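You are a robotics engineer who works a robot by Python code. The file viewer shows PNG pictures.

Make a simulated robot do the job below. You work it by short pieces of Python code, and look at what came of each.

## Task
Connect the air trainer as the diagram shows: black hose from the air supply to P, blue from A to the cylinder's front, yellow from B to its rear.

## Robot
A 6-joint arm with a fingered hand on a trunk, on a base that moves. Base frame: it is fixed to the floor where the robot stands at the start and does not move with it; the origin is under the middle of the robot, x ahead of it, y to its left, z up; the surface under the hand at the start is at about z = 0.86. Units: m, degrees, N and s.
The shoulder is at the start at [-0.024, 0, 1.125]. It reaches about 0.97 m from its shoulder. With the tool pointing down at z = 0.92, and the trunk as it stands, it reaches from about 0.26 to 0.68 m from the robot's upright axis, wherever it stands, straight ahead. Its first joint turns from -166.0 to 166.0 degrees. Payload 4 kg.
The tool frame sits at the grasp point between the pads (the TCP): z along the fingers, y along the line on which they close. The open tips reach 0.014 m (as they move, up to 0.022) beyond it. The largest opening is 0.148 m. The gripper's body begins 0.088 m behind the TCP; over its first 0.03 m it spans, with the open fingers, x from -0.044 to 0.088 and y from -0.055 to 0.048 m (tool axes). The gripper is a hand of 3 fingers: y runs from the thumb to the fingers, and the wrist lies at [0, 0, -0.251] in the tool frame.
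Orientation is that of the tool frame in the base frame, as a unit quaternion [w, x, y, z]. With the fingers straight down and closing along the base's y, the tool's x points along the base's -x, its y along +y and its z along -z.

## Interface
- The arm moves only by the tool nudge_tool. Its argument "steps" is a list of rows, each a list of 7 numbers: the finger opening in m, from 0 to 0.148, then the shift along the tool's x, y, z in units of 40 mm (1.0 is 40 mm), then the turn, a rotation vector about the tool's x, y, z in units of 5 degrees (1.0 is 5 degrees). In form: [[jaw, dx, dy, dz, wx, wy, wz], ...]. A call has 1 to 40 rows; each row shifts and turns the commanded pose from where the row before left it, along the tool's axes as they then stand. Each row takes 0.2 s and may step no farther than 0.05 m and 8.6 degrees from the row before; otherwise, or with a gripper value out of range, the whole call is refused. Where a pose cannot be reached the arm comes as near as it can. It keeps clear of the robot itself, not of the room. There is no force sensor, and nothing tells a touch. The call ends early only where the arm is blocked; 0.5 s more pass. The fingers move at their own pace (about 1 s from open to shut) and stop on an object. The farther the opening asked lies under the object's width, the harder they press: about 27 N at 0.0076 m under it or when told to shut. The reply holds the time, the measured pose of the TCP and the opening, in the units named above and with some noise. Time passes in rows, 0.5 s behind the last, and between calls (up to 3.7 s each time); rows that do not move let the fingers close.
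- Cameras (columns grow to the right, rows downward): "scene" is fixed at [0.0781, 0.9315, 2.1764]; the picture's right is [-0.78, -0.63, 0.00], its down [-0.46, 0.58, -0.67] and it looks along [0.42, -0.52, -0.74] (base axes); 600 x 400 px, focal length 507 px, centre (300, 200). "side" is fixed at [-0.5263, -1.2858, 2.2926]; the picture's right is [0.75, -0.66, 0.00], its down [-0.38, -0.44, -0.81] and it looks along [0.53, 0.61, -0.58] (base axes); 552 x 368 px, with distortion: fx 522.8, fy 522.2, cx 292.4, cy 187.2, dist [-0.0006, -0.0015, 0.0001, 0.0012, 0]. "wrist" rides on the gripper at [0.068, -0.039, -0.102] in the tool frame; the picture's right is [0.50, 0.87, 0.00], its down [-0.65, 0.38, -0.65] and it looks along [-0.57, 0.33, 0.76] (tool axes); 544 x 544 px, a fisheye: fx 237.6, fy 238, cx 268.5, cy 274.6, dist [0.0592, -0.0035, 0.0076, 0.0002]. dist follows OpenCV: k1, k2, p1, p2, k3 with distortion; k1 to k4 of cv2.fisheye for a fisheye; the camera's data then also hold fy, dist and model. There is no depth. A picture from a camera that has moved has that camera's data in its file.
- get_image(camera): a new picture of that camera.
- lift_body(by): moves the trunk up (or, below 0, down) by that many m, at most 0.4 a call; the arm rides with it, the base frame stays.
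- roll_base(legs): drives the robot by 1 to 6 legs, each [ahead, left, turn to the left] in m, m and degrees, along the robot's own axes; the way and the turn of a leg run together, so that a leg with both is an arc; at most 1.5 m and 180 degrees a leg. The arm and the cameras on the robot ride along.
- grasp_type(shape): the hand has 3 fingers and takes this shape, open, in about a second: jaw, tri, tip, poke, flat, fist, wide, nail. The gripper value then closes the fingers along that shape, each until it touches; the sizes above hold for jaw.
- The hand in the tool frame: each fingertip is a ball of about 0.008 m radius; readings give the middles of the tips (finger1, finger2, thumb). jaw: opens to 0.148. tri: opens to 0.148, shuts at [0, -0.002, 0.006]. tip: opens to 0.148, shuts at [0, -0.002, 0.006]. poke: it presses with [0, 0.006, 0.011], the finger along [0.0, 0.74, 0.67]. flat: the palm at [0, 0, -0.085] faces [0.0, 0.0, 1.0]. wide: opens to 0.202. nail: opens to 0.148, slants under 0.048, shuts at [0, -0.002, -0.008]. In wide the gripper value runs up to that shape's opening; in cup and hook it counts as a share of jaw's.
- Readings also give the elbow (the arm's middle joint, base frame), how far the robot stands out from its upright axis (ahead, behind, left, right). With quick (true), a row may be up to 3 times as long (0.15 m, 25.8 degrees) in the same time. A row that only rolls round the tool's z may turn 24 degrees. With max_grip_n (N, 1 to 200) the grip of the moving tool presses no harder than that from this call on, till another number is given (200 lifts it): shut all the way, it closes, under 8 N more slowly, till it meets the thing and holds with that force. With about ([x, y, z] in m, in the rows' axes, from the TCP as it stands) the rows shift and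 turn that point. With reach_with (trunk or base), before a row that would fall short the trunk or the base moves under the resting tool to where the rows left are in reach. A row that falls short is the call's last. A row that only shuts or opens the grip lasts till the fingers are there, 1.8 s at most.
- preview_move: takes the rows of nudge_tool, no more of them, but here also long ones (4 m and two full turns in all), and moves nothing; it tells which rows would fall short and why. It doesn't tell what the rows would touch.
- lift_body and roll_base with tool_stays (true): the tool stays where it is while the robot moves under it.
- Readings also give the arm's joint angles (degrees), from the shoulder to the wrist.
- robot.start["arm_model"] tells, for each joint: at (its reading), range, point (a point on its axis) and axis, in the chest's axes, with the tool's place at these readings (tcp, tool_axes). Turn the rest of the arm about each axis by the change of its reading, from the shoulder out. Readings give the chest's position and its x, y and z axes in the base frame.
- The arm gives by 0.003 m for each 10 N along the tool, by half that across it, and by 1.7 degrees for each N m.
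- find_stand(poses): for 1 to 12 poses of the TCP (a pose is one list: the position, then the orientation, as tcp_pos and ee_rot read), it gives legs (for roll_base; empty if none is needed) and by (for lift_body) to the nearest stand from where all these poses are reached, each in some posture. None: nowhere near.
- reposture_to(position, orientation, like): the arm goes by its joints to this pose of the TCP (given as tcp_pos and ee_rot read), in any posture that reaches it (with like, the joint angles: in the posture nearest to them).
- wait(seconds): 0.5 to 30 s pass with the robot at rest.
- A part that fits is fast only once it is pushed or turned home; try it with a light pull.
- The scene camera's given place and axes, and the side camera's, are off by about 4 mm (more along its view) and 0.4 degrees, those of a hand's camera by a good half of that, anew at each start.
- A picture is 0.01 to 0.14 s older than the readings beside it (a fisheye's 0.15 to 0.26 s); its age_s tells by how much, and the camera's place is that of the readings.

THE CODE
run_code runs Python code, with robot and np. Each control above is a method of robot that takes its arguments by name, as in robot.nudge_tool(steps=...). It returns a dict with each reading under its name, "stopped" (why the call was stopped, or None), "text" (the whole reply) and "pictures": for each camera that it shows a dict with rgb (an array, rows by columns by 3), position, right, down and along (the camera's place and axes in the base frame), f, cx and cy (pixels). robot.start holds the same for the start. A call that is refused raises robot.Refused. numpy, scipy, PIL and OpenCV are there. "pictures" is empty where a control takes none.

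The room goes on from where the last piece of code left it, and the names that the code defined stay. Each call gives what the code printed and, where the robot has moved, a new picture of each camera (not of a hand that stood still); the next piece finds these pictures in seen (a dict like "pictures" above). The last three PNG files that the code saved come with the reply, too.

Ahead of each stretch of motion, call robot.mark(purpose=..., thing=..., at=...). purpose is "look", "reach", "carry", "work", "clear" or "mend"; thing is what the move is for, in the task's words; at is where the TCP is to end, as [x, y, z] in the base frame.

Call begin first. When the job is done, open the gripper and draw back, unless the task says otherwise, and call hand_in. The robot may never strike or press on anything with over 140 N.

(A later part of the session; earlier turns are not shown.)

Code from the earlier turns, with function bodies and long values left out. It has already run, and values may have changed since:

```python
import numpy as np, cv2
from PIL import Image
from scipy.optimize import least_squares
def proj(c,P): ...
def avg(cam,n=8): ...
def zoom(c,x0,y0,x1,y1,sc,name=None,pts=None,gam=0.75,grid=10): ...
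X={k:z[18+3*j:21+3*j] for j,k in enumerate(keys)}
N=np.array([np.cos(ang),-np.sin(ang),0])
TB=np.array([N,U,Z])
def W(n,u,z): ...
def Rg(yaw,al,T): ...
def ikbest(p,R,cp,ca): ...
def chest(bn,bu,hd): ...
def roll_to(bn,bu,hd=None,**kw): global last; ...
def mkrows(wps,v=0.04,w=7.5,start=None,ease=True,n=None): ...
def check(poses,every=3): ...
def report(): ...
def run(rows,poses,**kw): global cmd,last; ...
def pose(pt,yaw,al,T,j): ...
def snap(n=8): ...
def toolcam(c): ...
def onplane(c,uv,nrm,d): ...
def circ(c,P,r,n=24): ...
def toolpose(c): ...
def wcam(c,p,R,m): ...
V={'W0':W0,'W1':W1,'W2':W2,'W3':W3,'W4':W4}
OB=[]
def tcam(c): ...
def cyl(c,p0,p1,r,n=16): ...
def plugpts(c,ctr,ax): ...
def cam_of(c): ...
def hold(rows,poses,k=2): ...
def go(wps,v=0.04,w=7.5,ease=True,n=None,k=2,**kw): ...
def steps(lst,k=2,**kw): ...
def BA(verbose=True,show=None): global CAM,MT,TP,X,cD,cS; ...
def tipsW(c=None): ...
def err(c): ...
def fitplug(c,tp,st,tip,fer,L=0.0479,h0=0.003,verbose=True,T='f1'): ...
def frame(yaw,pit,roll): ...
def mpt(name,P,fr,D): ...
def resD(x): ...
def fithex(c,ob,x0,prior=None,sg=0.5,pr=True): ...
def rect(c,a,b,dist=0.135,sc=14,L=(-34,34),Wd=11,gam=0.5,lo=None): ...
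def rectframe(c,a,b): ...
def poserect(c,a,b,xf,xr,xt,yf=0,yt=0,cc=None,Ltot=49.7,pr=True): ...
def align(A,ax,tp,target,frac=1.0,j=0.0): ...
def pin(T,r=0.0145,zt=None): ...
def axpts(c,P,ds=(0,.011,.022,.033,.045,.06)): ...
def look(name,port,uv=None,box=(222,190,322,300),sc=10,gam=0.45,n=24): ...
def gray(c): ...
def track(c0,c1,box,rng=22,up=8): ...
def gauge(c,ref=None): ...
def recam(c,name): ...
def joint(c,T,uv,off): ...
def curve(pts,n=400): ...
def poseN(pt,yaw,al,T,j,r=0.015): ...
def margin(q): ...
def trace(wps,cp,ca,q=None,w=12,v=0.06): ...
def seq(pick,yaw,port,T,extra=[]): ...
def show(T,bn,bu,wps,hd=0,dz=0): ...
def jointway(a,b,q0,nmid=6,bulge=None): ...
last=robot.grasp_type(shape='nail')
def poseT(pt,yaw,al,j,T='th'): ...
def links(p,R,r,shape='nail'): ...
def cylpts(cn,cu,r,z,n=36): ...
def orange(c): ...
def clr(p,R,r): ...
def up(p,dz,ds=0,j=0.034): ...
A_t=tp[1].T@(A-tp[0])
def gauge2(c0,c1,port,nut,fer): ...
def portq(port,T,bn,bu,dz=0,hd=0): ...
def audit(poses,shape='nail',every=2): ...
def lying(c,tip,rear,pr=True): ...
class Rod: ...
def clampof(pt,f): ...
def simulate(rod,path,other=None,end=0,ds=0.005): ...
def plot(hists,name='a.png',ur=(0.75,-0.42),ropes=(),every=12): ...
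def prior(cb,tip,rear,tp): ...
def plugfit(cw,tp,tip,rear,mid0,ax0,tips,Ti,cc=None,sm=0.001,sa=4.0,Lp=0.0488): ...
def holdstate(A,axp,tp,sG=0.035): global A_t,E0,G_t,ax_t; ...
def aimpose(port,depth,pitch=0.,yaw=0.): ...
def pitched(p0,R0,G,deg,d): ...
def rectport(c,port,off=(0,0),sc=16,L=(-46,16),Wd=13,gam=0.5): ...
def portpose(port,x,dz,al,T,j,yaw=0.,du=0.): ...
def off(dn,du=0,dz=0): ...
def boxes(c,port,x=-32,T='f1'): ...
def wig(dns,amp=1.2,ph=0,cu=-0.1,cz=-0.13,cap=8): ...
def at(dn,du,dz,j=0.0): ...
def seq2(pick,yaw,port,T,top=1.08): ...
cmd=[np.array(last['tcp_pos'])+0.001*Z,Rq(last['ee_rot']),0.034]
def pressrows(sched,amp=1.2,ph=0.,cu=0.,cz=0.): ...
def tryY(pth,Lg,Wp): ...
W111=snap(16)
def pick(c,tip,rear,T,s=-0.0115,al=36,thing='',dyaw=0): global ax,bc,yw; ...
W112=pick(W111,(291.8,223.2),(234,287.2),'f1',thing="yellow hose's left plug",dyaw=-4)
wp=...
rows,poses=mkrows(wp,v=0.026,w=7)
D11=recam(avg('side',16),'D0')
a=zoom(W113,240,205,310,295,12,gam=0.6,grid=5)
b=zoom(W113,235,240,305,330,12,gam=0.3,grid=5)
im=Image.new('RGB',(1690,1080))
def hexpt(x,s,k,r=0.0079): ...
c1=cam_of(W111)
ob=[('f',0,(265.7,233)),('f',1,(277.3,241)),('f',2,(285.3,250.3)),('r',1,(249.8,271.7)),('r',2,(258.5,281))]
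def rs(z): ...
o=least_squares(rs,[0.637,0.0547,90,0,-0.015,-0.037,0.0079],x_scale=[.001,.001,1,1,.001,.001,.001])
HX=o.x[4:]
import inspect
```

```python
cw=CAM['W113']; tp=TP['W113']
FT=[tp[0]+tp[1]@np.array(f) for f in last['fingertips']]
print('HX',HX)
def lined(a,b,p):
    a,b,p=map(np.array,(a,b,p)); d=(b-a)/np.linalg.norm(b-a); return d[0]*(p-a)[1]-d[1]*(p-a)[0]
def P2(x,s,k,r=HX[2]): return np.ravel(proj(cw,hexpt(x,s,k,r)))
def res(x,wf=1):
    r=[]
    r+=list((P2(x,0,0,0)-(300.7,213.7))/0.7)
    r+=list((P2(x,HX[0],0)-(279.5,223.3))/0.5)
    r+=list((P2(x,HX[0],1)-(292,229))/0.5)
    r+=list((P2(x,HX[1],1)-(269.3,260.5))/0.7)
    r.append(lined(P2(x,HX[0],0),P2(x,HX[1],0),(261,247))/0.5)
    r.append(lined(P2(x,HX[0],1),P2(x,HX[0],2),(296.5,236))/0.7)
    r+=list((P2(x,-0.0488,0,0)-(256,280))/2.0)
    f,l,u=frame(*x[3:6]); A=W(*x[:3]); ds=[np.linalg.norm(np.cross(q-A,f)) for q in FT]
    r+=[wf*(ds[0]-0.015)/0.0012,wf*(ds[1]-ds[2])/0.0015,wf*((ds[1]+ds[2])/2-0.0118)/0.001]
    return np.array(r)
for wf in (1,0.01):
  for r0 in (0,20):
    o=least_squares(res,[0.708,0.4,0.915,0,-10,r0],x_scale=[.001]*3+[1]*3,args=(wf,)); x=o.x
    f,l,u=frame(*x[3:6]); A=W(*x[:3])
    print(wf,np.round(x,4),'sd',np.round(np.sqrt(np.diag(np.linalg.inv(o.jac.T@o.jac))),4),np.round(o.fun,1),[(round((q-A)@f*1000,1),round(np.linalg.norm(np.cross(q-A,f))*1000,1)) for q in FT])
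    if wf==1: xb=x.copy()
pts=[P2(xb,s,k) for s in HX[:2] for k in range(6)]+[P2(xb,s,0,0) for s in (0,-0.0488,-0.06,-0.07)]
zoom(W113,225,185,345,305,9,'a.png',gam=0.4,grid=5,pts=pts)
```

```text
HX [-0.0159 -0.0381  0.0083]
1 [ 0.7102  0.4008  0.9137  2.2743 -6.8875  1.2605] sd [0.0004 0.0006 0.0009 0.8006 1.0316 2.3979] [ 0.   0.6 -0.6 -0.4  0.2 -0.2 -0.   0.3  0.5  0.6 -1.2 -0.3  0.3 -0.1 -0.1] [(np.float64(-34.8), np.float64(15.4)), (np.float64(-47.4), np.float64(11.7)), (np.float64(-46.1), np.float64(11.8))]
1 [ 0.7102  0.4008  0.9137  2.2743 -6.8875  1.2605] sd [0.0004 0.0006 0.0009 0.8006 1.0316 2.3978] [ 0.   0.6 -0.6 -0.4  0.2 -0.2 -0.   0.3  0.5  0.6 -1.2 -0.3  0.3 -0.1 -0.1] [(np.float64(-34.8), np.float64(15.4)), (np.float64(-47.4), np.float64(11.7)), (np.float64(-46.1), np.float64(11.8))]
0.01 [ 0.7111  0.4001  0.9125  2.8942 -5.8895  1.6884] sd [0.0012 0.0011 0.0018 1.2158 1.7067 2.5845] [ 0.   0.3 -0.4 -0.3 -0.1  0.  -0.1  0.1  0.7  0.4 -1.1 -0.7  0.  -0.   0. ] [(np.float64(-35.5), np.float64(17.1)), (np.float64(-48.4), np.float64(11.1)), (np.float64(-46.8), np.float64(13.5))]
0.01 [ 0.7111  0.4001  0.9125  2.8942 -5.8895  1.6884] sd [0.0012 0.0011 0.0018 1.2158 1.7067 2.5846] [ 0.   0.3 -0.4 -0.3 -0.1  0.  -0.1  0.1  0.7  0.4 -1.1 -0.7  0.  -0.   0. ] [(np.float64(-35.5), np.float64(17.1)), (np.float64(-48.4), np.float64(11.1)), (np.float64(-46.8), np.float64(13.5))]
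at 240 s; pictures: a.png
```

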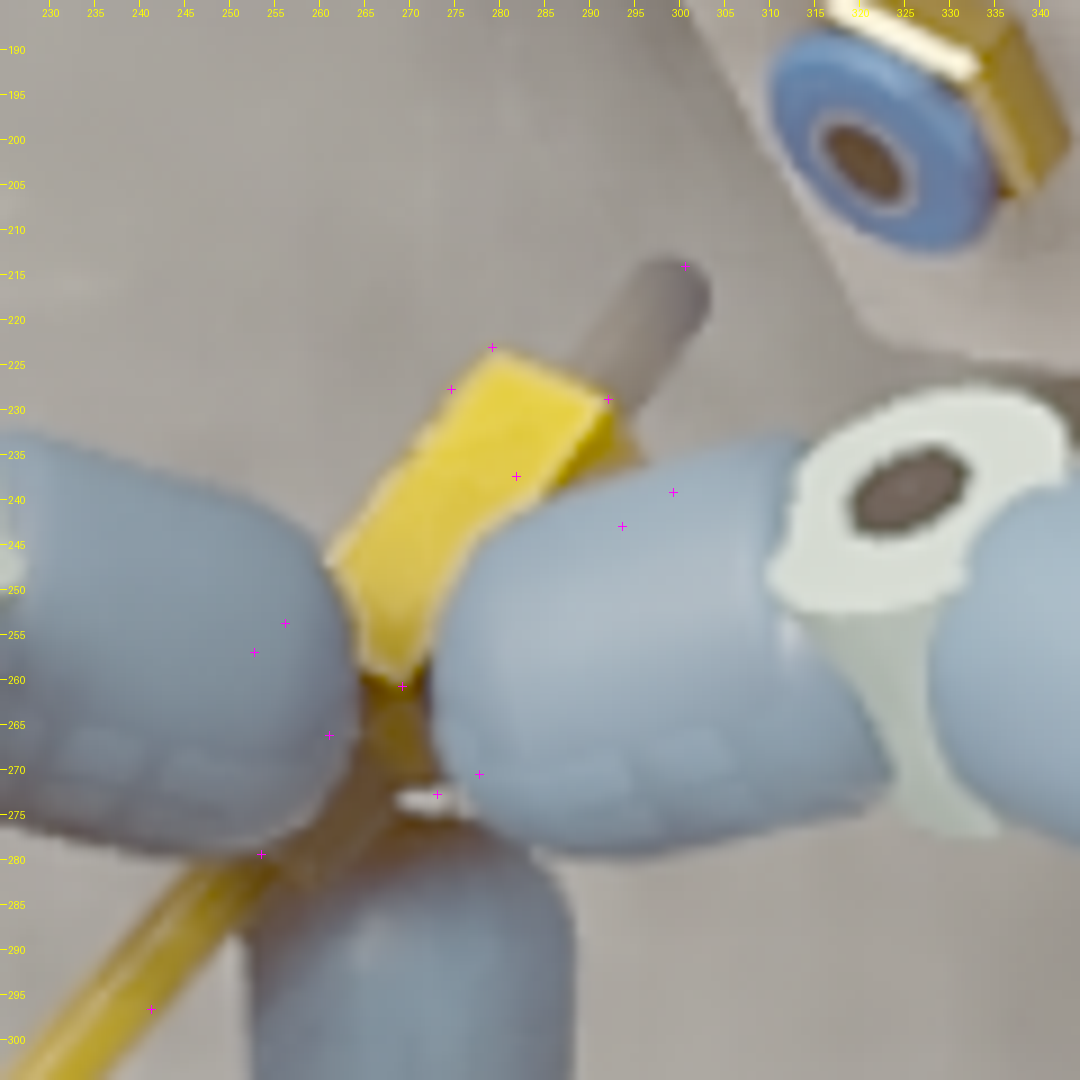

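```python
f_,l_,u_=frame(*xb[3:6]); A=W(*xb[:3]); axp=f_
holdstate(A,axp,tp,0.040)
w=aimpose('B',-0.003,pitch=0.0)
print(TB@w[0],TB@cmd[0],'lean',np.degrees(np.arccos(-w[1][2,2])))
OR=[0.591,0.419,0.029,0.8995]
for d,pit in((0,0),(0.008,0),(0.022,0),(0.022,4)):
    q=pitched(w[0],w[1],w[0]+w[1]@G_t,pit,d*N); print(d,pit,clr(q[0],q[1],0.0115))
rows,poses=mkrows([w],v=0.005,w=2); print(len(rows)); print(robot.preview_move(steps=rows)['text'])
```

```text
[0.6837 0.399  0.924 ] [0.6749 0.3984 0.9222] lean 46.85799277024547
0 0 {'th': 35.5, 'f1': 69.4, 'f2': 46.2}
0.008 0 {'th': 40.3, 'f1': 76.3, 'f2': 50.6}
0.022 0 {'th': 49.8, 'f1': 88.8, 'f2': 58.5}
0.022 4 {'th': 47.6, 'f1': 88.0, 'f2': 56.5}
5
every row is in reach
fingertips at the last pose, as now bent (base frame): [[0.771, 0.19, 0.936], [0.756, 0.184, 0.923], [0.764, 0.205, 0.923]]
at 240 s; pictures: scene, wrist, side
```

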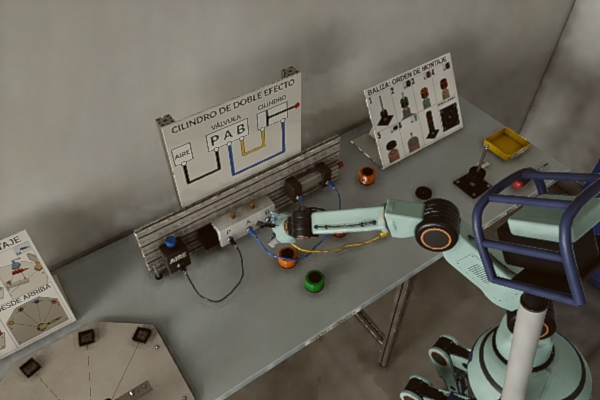

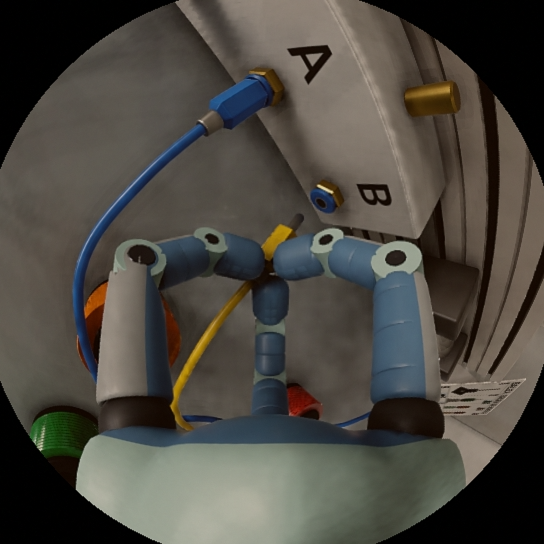

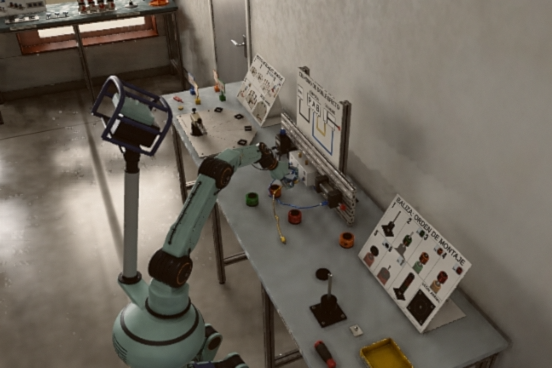

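```python
robot.mark(purpose="carry",thing="yellow hose to B",at=w[0].tolist())
go([w],v=0.005,w=2,k=2)
c=look('W114','B',(245,185,345,285),10)
```

```text
t 241.7 stopped None tcp(nuz) [0.6842 0.4009 0.9202] err(nuz)mm [ 0.6  1.9 -3.8] rot err [-0.35  0.35  0.38]
 grip 0.0102 tips [[0.0093, 0.0047, -0.0086], [-0.0103, 0.0063, -0.0086], [-0.0001, -0.0134, -0.0089]] r [10.4 12.1 13.4] q [-24.8, 34.7, 0.0, 70.7, -58.6, 41.9, 141.9]
[[0.6853 0.4007 0.9338]
 [0.6733 0.3905 0.922 ]
 [0.6743 0.4127 0.9216]] err [ 0.7  1.2 -3.6] port px [304.3664 213.4134]
Traceback (most recent call last):
  File "code170", line 3, in <module>
    c=look('W114','B',(245,185,345,285),10)
  File "code60", line 8, in look
    zoom(c,*box,sc,'a.png',gam=gam,grid=5,pts=axpts(cc,X[port])); return c
    ~~~~^^^^^^^^^^^^^^^^^^^^^^^^^^^^^^^^^^^^^^^^^^^^^^^^^^^^^^^^
TypeError: Value after * must be an iterable, not int
at 242 s; pictures: scene, wrist, side
```

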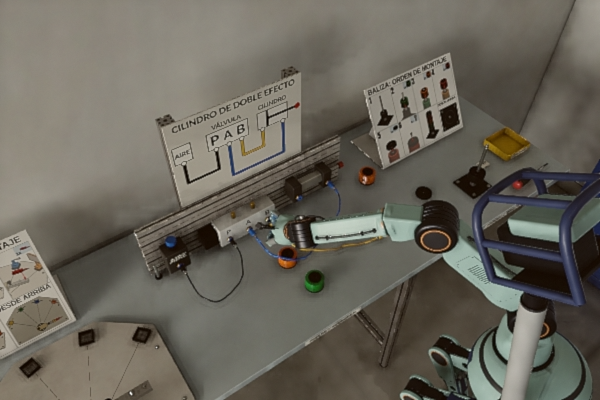

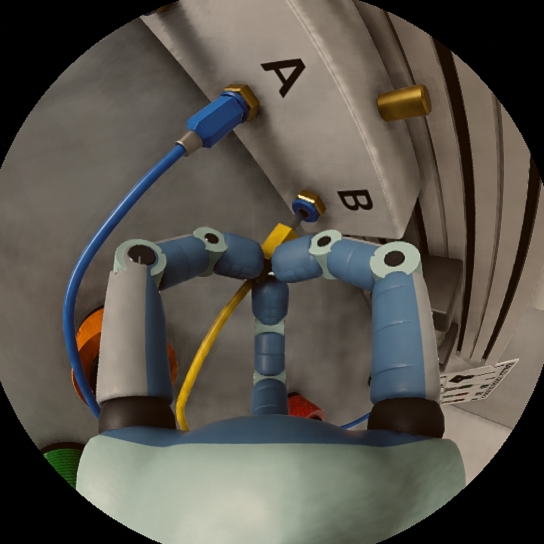

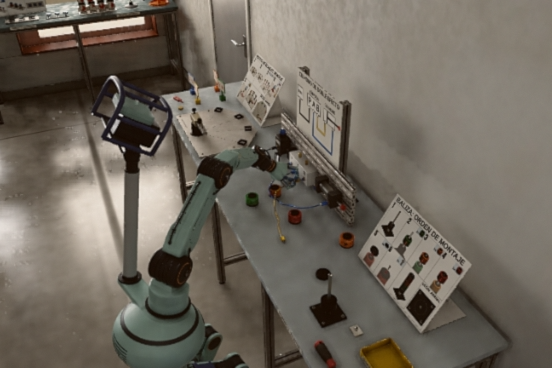

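```python
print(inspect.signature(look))
c=W114; cc=cam_of(c)
zoom(c,255,180,335,260,13,'a.png',gam=0.5,grid=5,pts=axpts(cc,X['B']))
tp=toolpose(c); print('tip pred',TB@(tp[0]+tp[1]@A_t),'port',TB@X['B'])
```

```text
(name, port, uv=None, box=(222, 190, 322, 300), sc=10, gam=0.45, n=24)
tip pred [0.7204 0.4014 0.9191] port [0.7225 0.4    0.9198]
at 242 s; pictures: a.png
```

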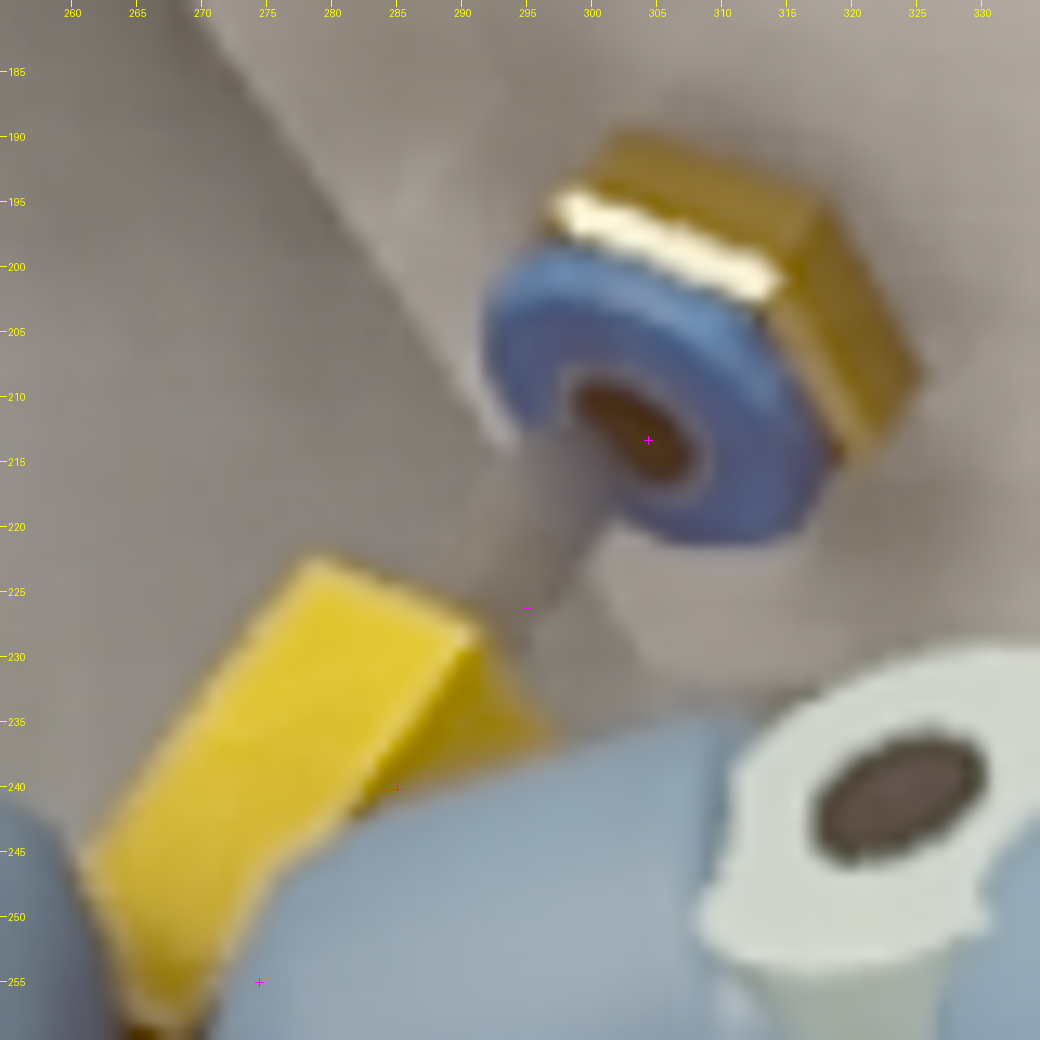

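```python
V['W114']=W114; OB.append(('W114','B',(303.2,212.6),0.3)); BA(show=['B'])
cw=CAM['W114']; tp=TP['W114']; FT=[tp[0]+tp[1]@np.array(f) for f in last['fingertips']]
def res(x,wf=1):
    r=[]
    r+=list((P2(x,0,0,0)-(299.9,213.0))/0.8)
    r+=list((P2(x,HX[0],0)-(278.7,222.2))/0.5)
    r+=list((P2(x,HX[0],1)-(291.2,228))/0.5)
    r+=list((P2(x,HX[1],1)-(268.3,259.3))/0.8)
    r.append(lined(P2(x,HX[0],0),P2(x,HX[1],0),(260.3,245.7))/0.5)
    r.append(lined(P2(x,HX[0],1),P2(x,HX[0],2),(297,236))/0.7)
    r+=list((P2(x,-0.0488,0,0)-(255,279))/2.0)
    f,l,u=frame(*x[3:6]); A=W(*x[:3]); ds=[np.linalg.norm(np.cross(q-A,f)) for q in FT]
    r+=[wf*(ds[0]-0.015)/0.0012,wf*(ds[1]-ds[2])/0.0015,wf*((ds[1]+ds[2])/2-0.0115)/0.001]
    return np.array(r)
o=least_squares(res,[0.72,0.4,0.919,0,0,0],x_scale=[.001]*3+[1]*3); x=o.x; f,l,u=frame(*x[3:6]); A=W(*x[:3])
print(np.round(x,4),np.round(o.fun,1),[(round((q-A)@f*1000,1),round(np.linalg.norm(np.cross(q-A,f))*1000,1)) for q in FT])
print('tip-port mm',TB@(A-X['B'])*1000)
zoom(W114,225,185,345,305,9,'a.png',gam=0.4,grid=5,pts=[P2(x,s,k) for s in HX[:2] for k in range(3)]+[P2(x,0,0,0)])
```

```text
mount [-0.9024 -0.3085  0.9414  2.8903 -0.4646 -3.412 ] sd [0.3941 0.3084 0.6251 1.381  1.7217 1.3778] rms 0.44614395199671925
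W105 [-0.5 -0.7 -0.8  0.1  0.2 -0.2]
W113 [-0.3 -0.  -0.1  0.   0.  -0. ]
W114 [-0.1 -0.5  0.3 -0.  -0.1 -0.1]
B [0.7225 0.4001 0.9196] [0.5 0.5 0.6]
[0.7208 0.4013 0.919  0.1499 0.2331 0.3905] [ 0.2  0.3 -0.5 -0.1  0.1 -0.4  0.1  0.2  0.6  0.  -1.1 -0.3  0.3  0.1  0.1] [(np.float64(-35.3), np.float64(15.4)), (np.float64(-47.4), np.float64(11.7)), (np.float64(-46.4), np.float64(11.5))]
tip-port mm [-1.7624  1.1493 -0.6604]
at 242 s; pictures: a.png
```

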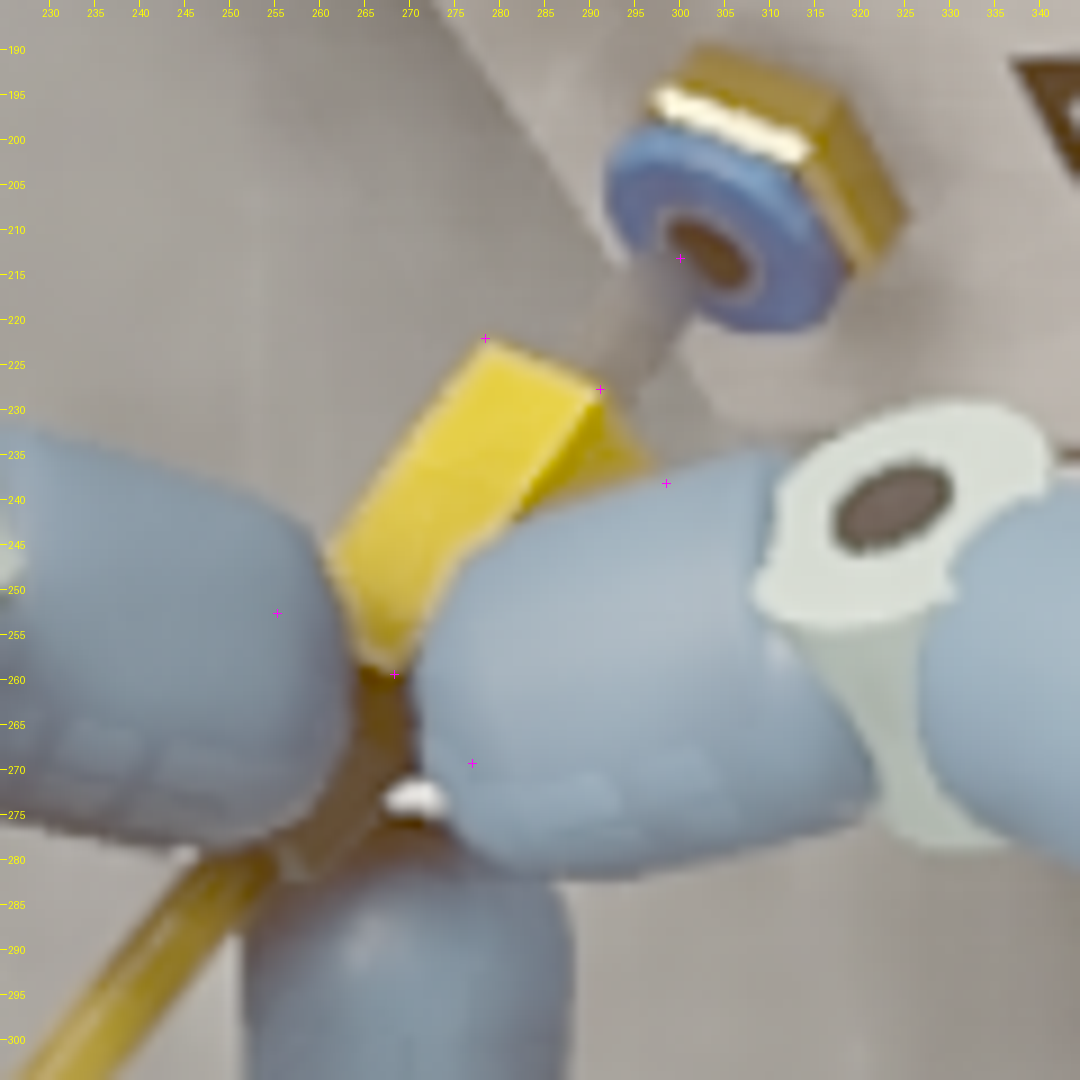

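```python
holdstate(A,f,tp,0.040)
p0,R0,_=cmd
robot.mark(purpose="work",thing="yellow hose into B",at=at(7,-1.3,0.8)[0].tolist())
steps([at(0.2,-1.3,0.8),at(1.5,-1.3,0.8),at(3.2,-1.3,0.8),at(5,-1.3,0.8),at(7,-1.3,0.8)],k=2)
c=look('W115','B',box=(225,185,345,305),sc=9); rectport(c,'B',L=(-52,10)).save('b.png')
```

```text
t 243.6 stopped None tcp(nuz) [0.6918 0.4002 0.9235] err(nuz)mm [ 1.2  2.5 -1.3] rot err [-0.35  0.35  0.38]
 grip 0.0094 tips [[0.0081, 0.0043, -0.0096], [-0.0105, 0.0064, -0.0077], [-0.0001, -0.0134, -0.0089]] r [ 9.2 12.3 13.4] q [-24.4, 35.3, 0.0, 69.0, -57.5, 42.0, 140.2]
[[0.6904 0.3992 0.9364]
 [0.6805 0.3889 0.9241]
 [0.681  0.4113 0.9244]] err [ 0.4  1.1 -1.7] port px [294.1337 219.2434]
at 244 s; pictures: scene, wrist, side, a.png, b.png
```

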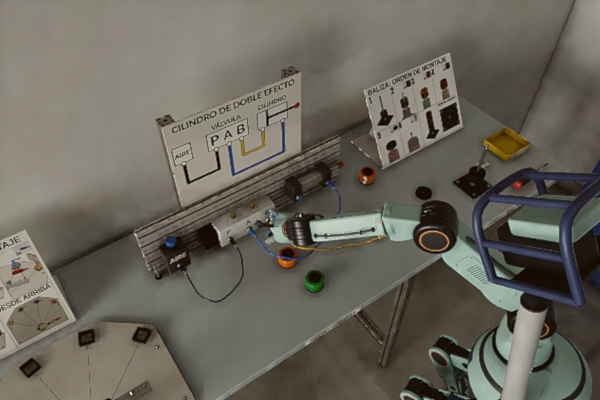

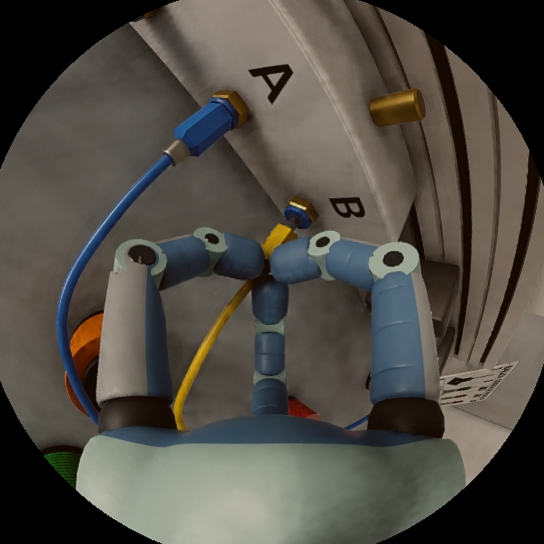

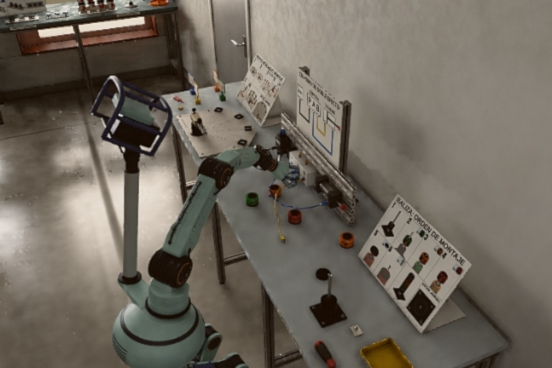

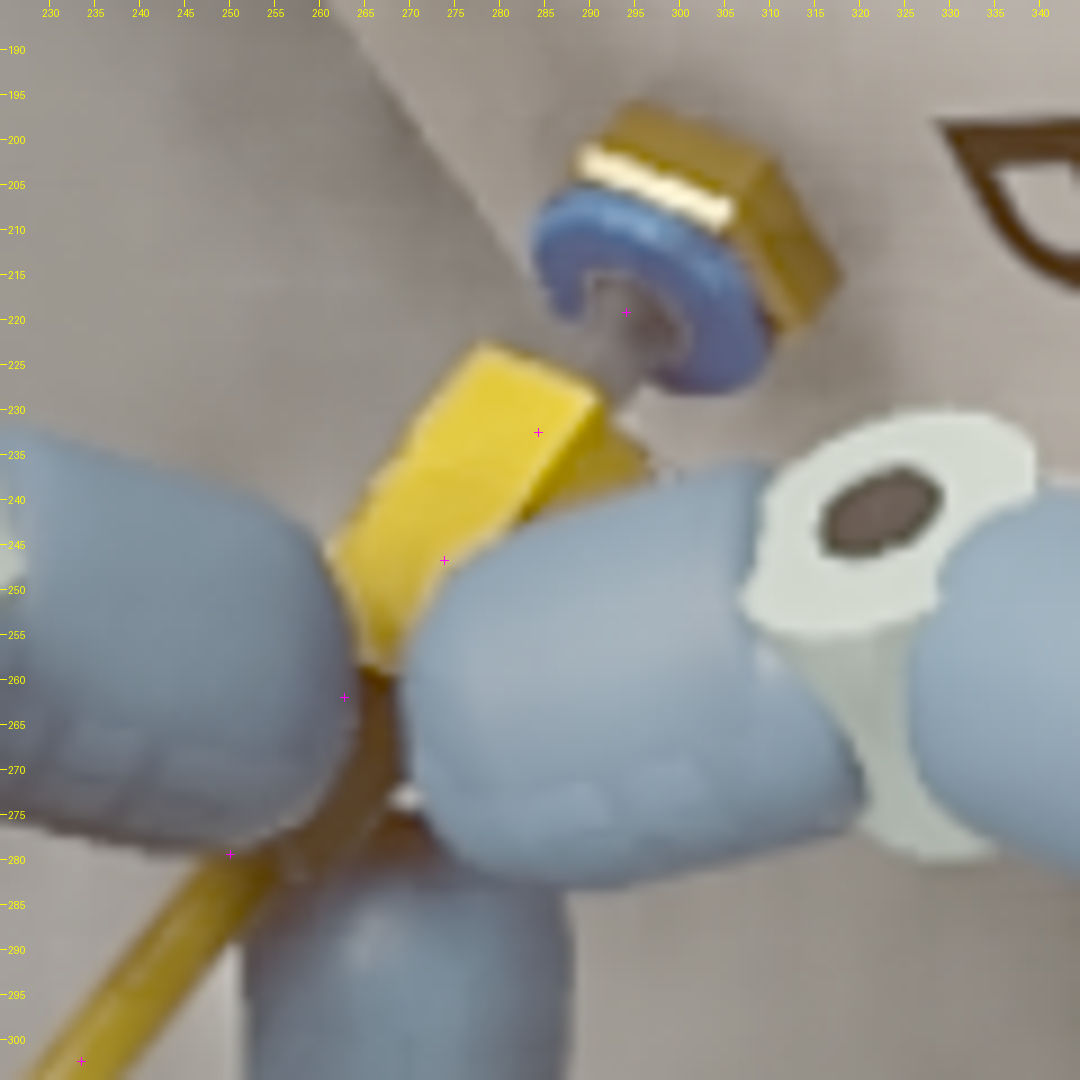

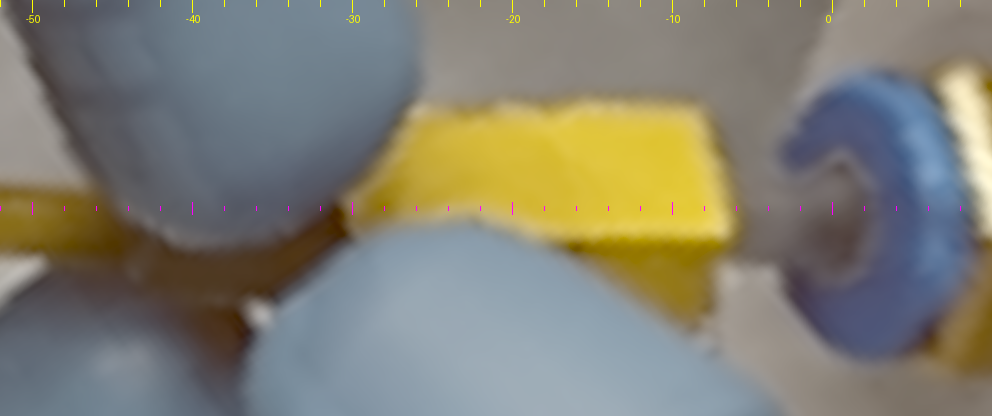

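```python
p0,R0,_=cmd; G=p0+R0@G_t
robot.mark(purpose="work",thing="press yellow hose home in B",at=(p0+0.02*N).tolist())
steps(pressrows([(2,0,0.5),(4.5,0.5,1),(7,1,1.5),(9,1,2)],cu=-0.3,cz=-0.3),k=2,max_grip_n=10)
c=look('W116','B',box=(225,185,345,305),sc=9); rectport(c,'B',L=(-52,10)).save('b.png')
```

```text
t 244.9 stopped None tcp(nuz) [0.6965 0.4001 0.923 ] err(nuz)mm [-3.1  3.8 -1.7] rot err [-0.24  0.5   0.17]
 grip 0.0082 tips [[0.0042, 0.0025, -0.0126], [-0.0105, 0.0064, -0.0077], [0.0008, -0.0122, -0.0091]] r [ 4.9 12.3 12.2] q [-24.2, 35.8, 0.0, 69.3, -60.8, 41.1, 143.4]
[[0.6905 0.3996 0.9349]
 [0.6861 0.3893 0.9234]
 [0.6873 0.411  0.9249]] err [-2.9  2.9 -1.8] port px [288.7155 226.3812]
at 245 s; pictures: scene, wrist, side, a.png, b.png
```

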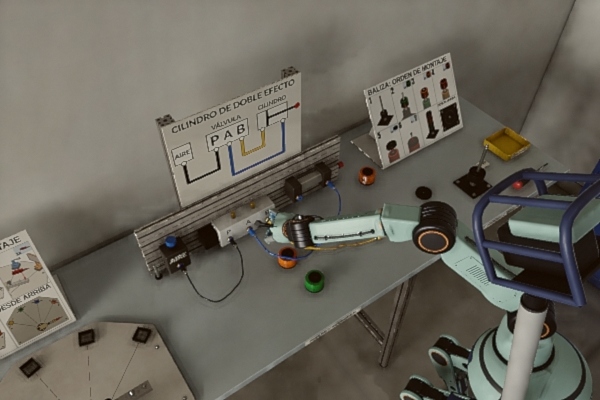

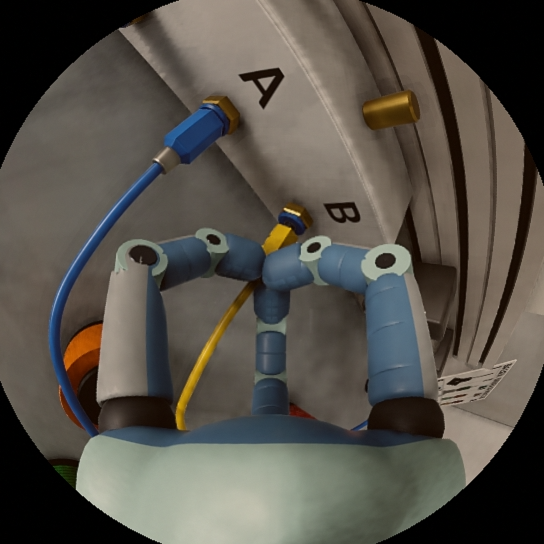

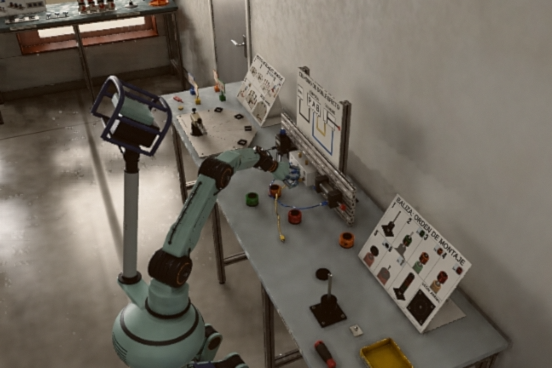

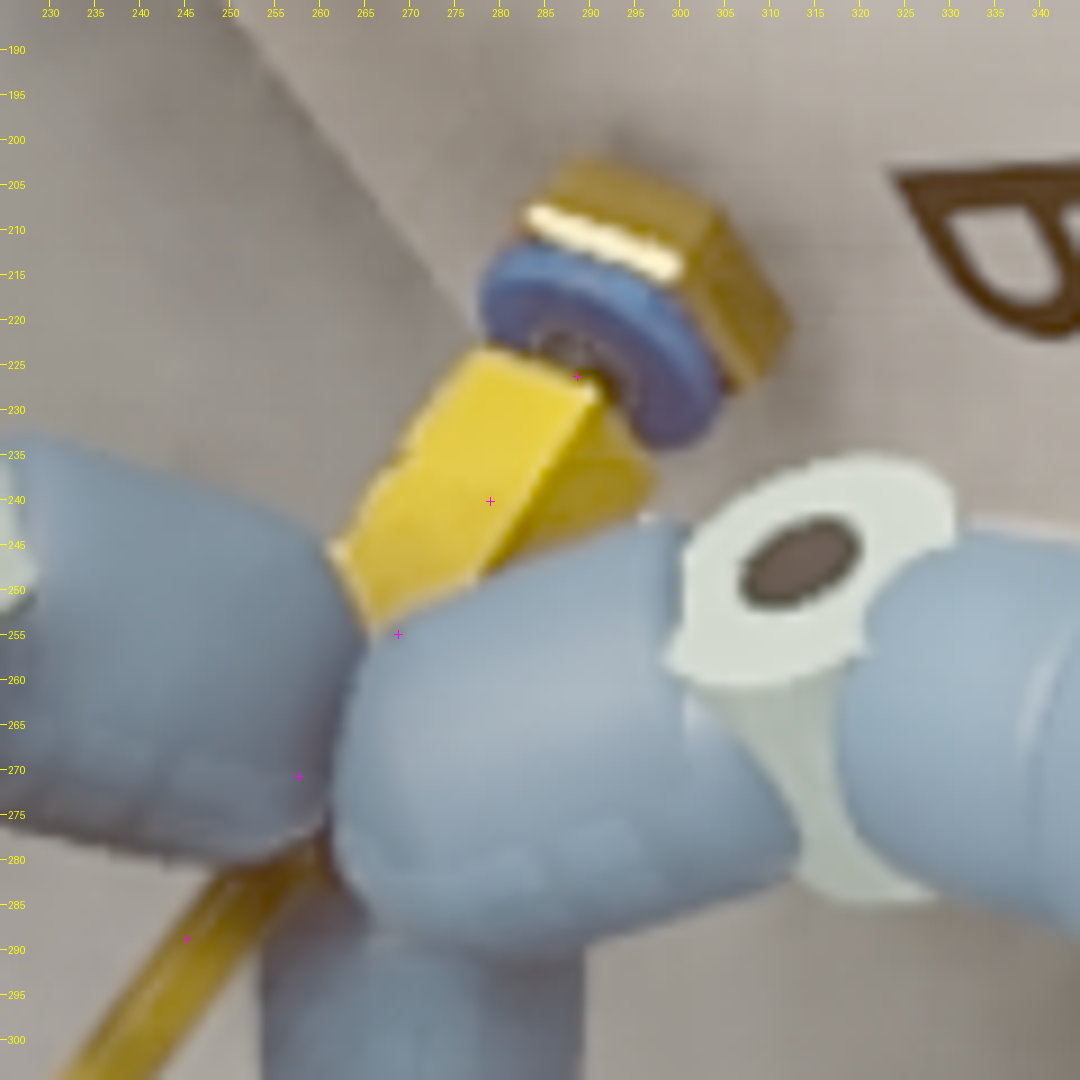

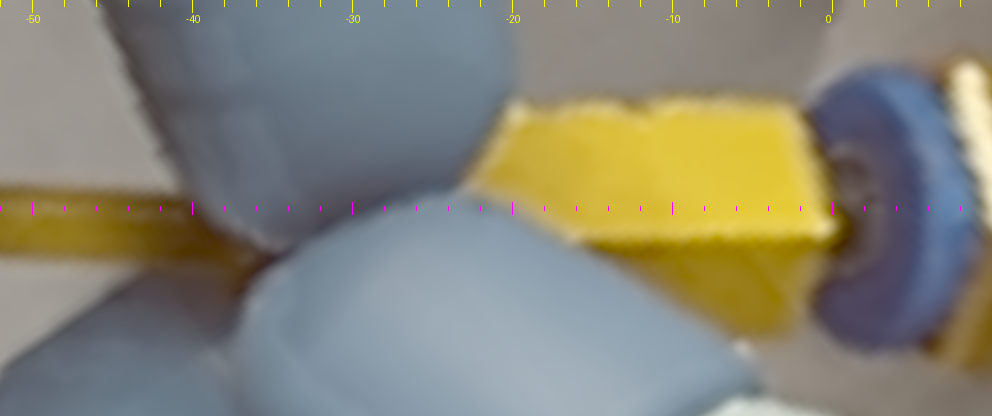

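```python
robot.mark(purpose="work",thing="press yellow hose home in B",at=(p0+0.0195*N).tolist())
steps(pressrows([(10.7,1,2.5),(12.4,1,3),(14,1,3),(15.5,1,3),(16.8,1,3),(18,1,3),(19,1,3),(19.5,1,3),(19.5,0,3)],cu=0.0,cz=-0.3),k=2,max_grip_n=17)
c=look('W117','B',box=(225,185,345,305),sc=9); rectport(c,'B',L=(-52,10)).save('b.png')
```

```text
t 247.2 stopped None tcp(nuz) [0.7024 0.401  0.9215] err(nuz)mm [-7.6  3.3 -3.2] rot err [-0.31  0.52  0.2 ]
 grip 0.0089 tips [[0.0017, 0.0014, -0.013], [-0.012, 0.0067, -0.0078], [0.0008, -0.0122, -0.0091]] r [ 2.2 13.7 12.2] q [-24.1, 36.8, 0.0, 67.9, -61.7, 41.1, 143.7]
[[0.6939 0.4008 0.9321]
 [0.6909 0.3897 0.9216]
 [0.693  0.4123 0.9239]] err [-7.7  2.8 -2.7] port px [285.4546 235.0662]
at 247 s; pictures: scene, wrist, side, a.png, b.png
```

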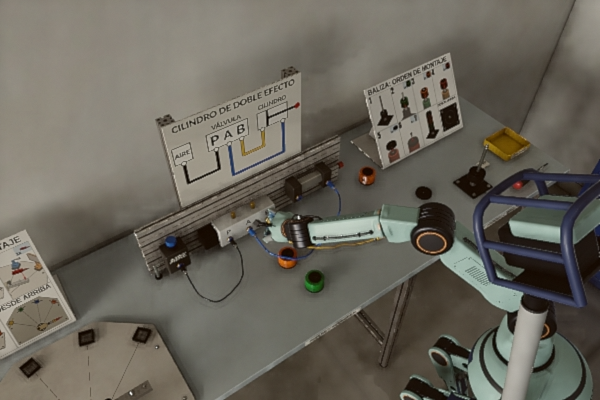

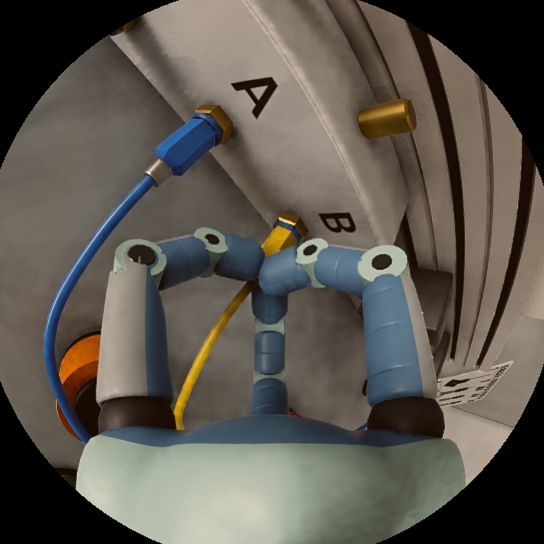

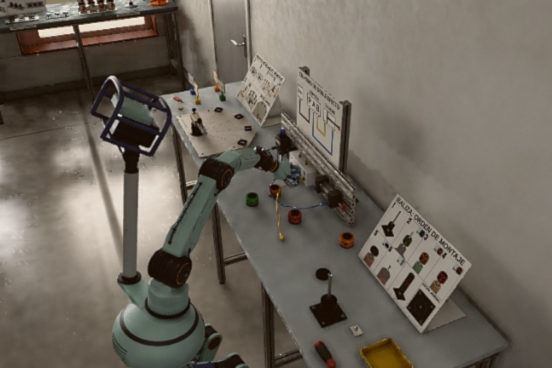

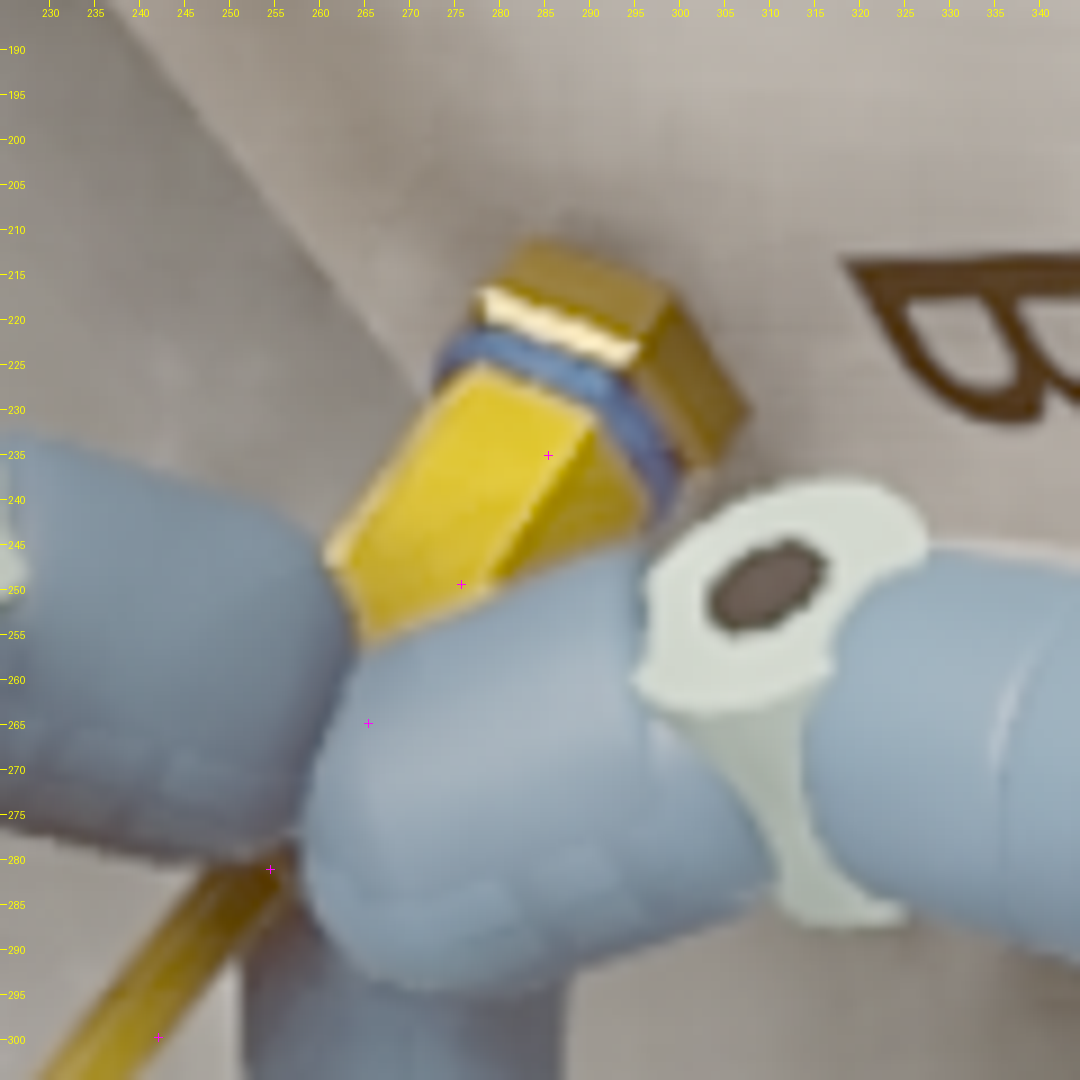

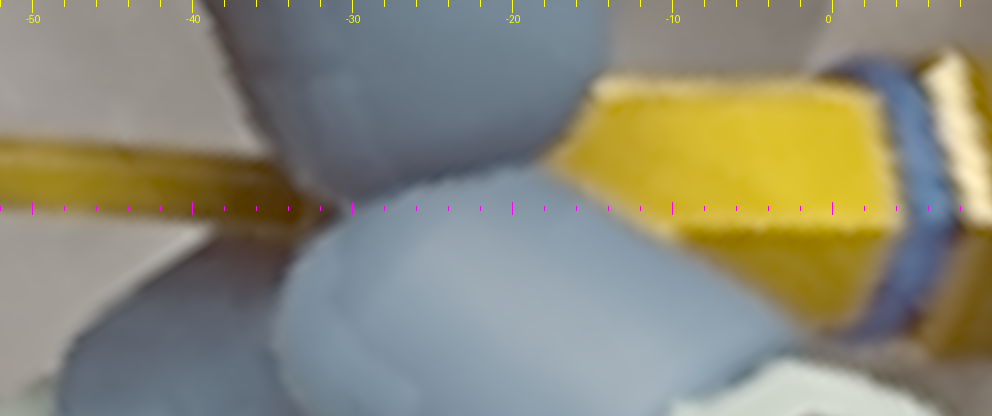

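```python
p0,R0,_=cmd
robot.mark(purpose="work",thing="light pull on yellow hose at B",at=at(-11,1.0,-0.5)[0].tolist())
steps([at(-3,0.3,-0.2),at(-6,0.6,-0.4),at(-9,0.8,-0.5),at(-11,1.0,-0.5)],k=2,max_grip_n=14)
c=look('W118','B',box=(225,185,345,305),sc=9); rectport(c,'B',L=(-52,10)).save('b.png')
```

```text
t 248.5 stopped None tcp(nuz) [0.7018 0.4017 0.9224] err(nuz)mm [ 2.8  3.  -1.8] rot err [-0.16  0.12 -0.08]
 grip 0.0063 tips [[0.0029, 0.0026, -0.0126], [-0.0096, 0.0076, -0.0065], [0.0008, -0.0122, -0.0091]] r [ 3.9 12.2 12.2] q [-24.3, 36.2, 0.0, 69.3, -63.2, 41.0, 145.6]
[[0.6938 0.4009 0.933 ]
 [0.6922 0.3905 0.9226]
 [0.6917 0.413  0.9239]] err [ 2.   2.4 -2.2] port px [287.0257 234.0536]
at 249 s; pictures: scene, wrist, side, a.png, b.png
```

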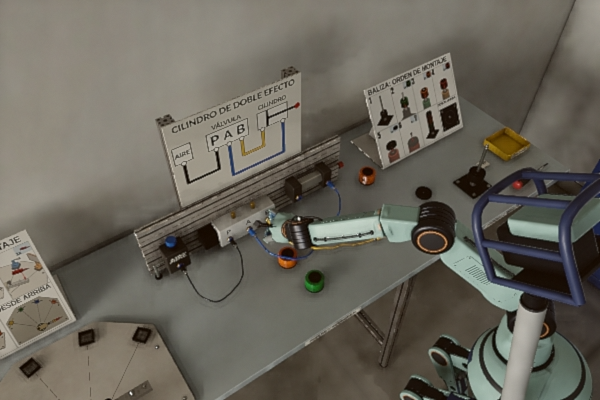

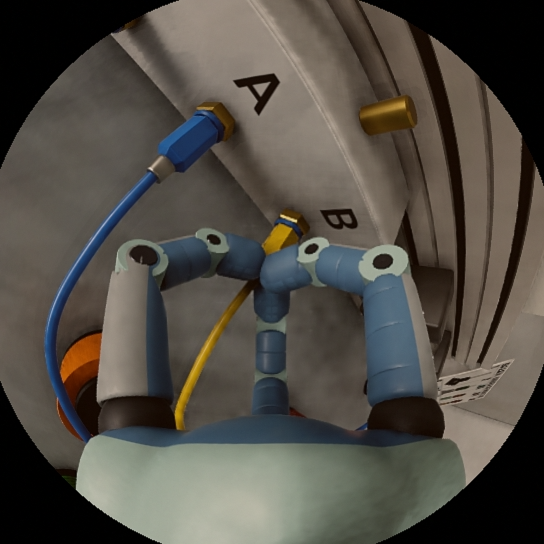

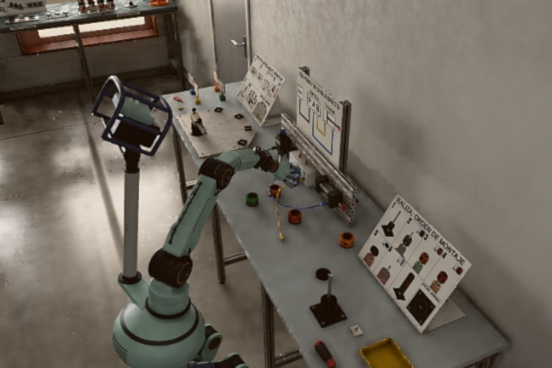

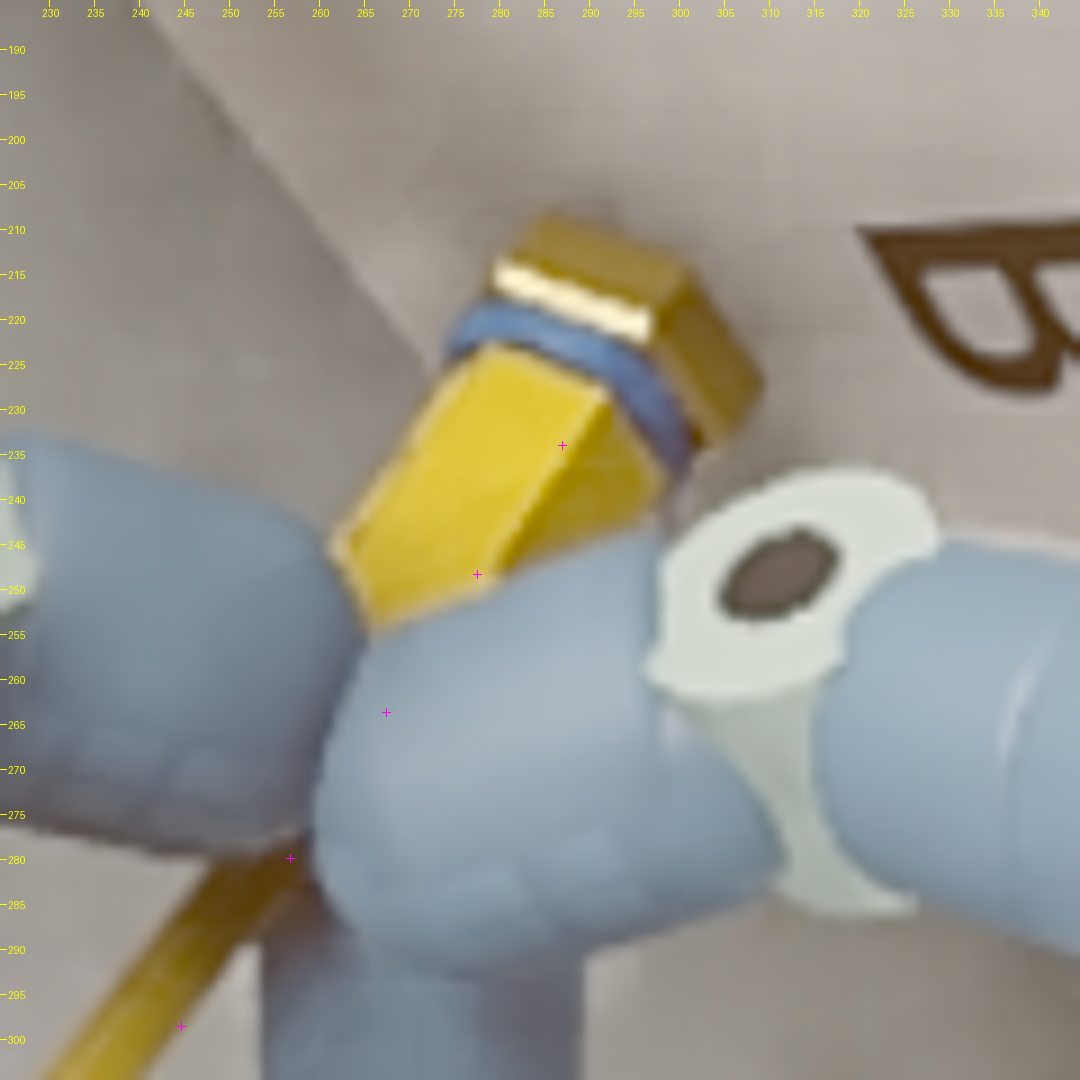

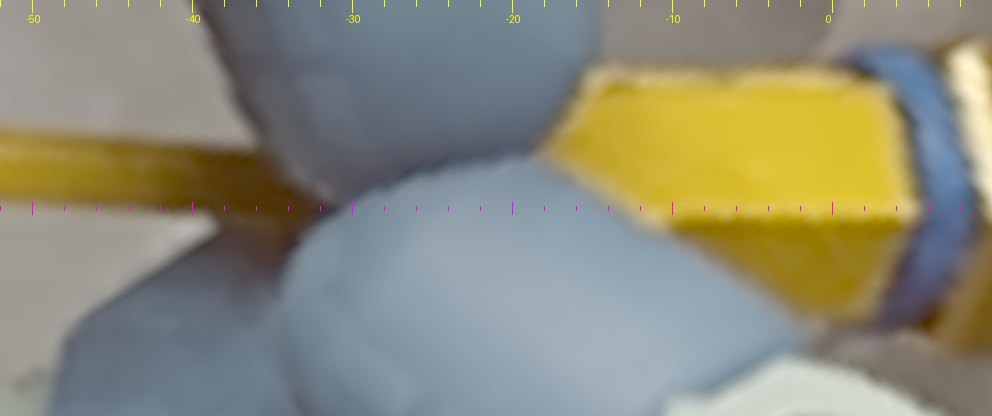

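```python
Sn=recam(avg('scene',16),'S0'); Dn=recam(avg('side',16),'D0')
zoom(Dn,255,180,335,260,12,'a.png',gam=0.6,grid=5)
zoom(Sn,280,190,420,290,8,'b.png',gam=0.6,grid=10)
```

```text
at 249 s; pictures: a.png, b.png
```

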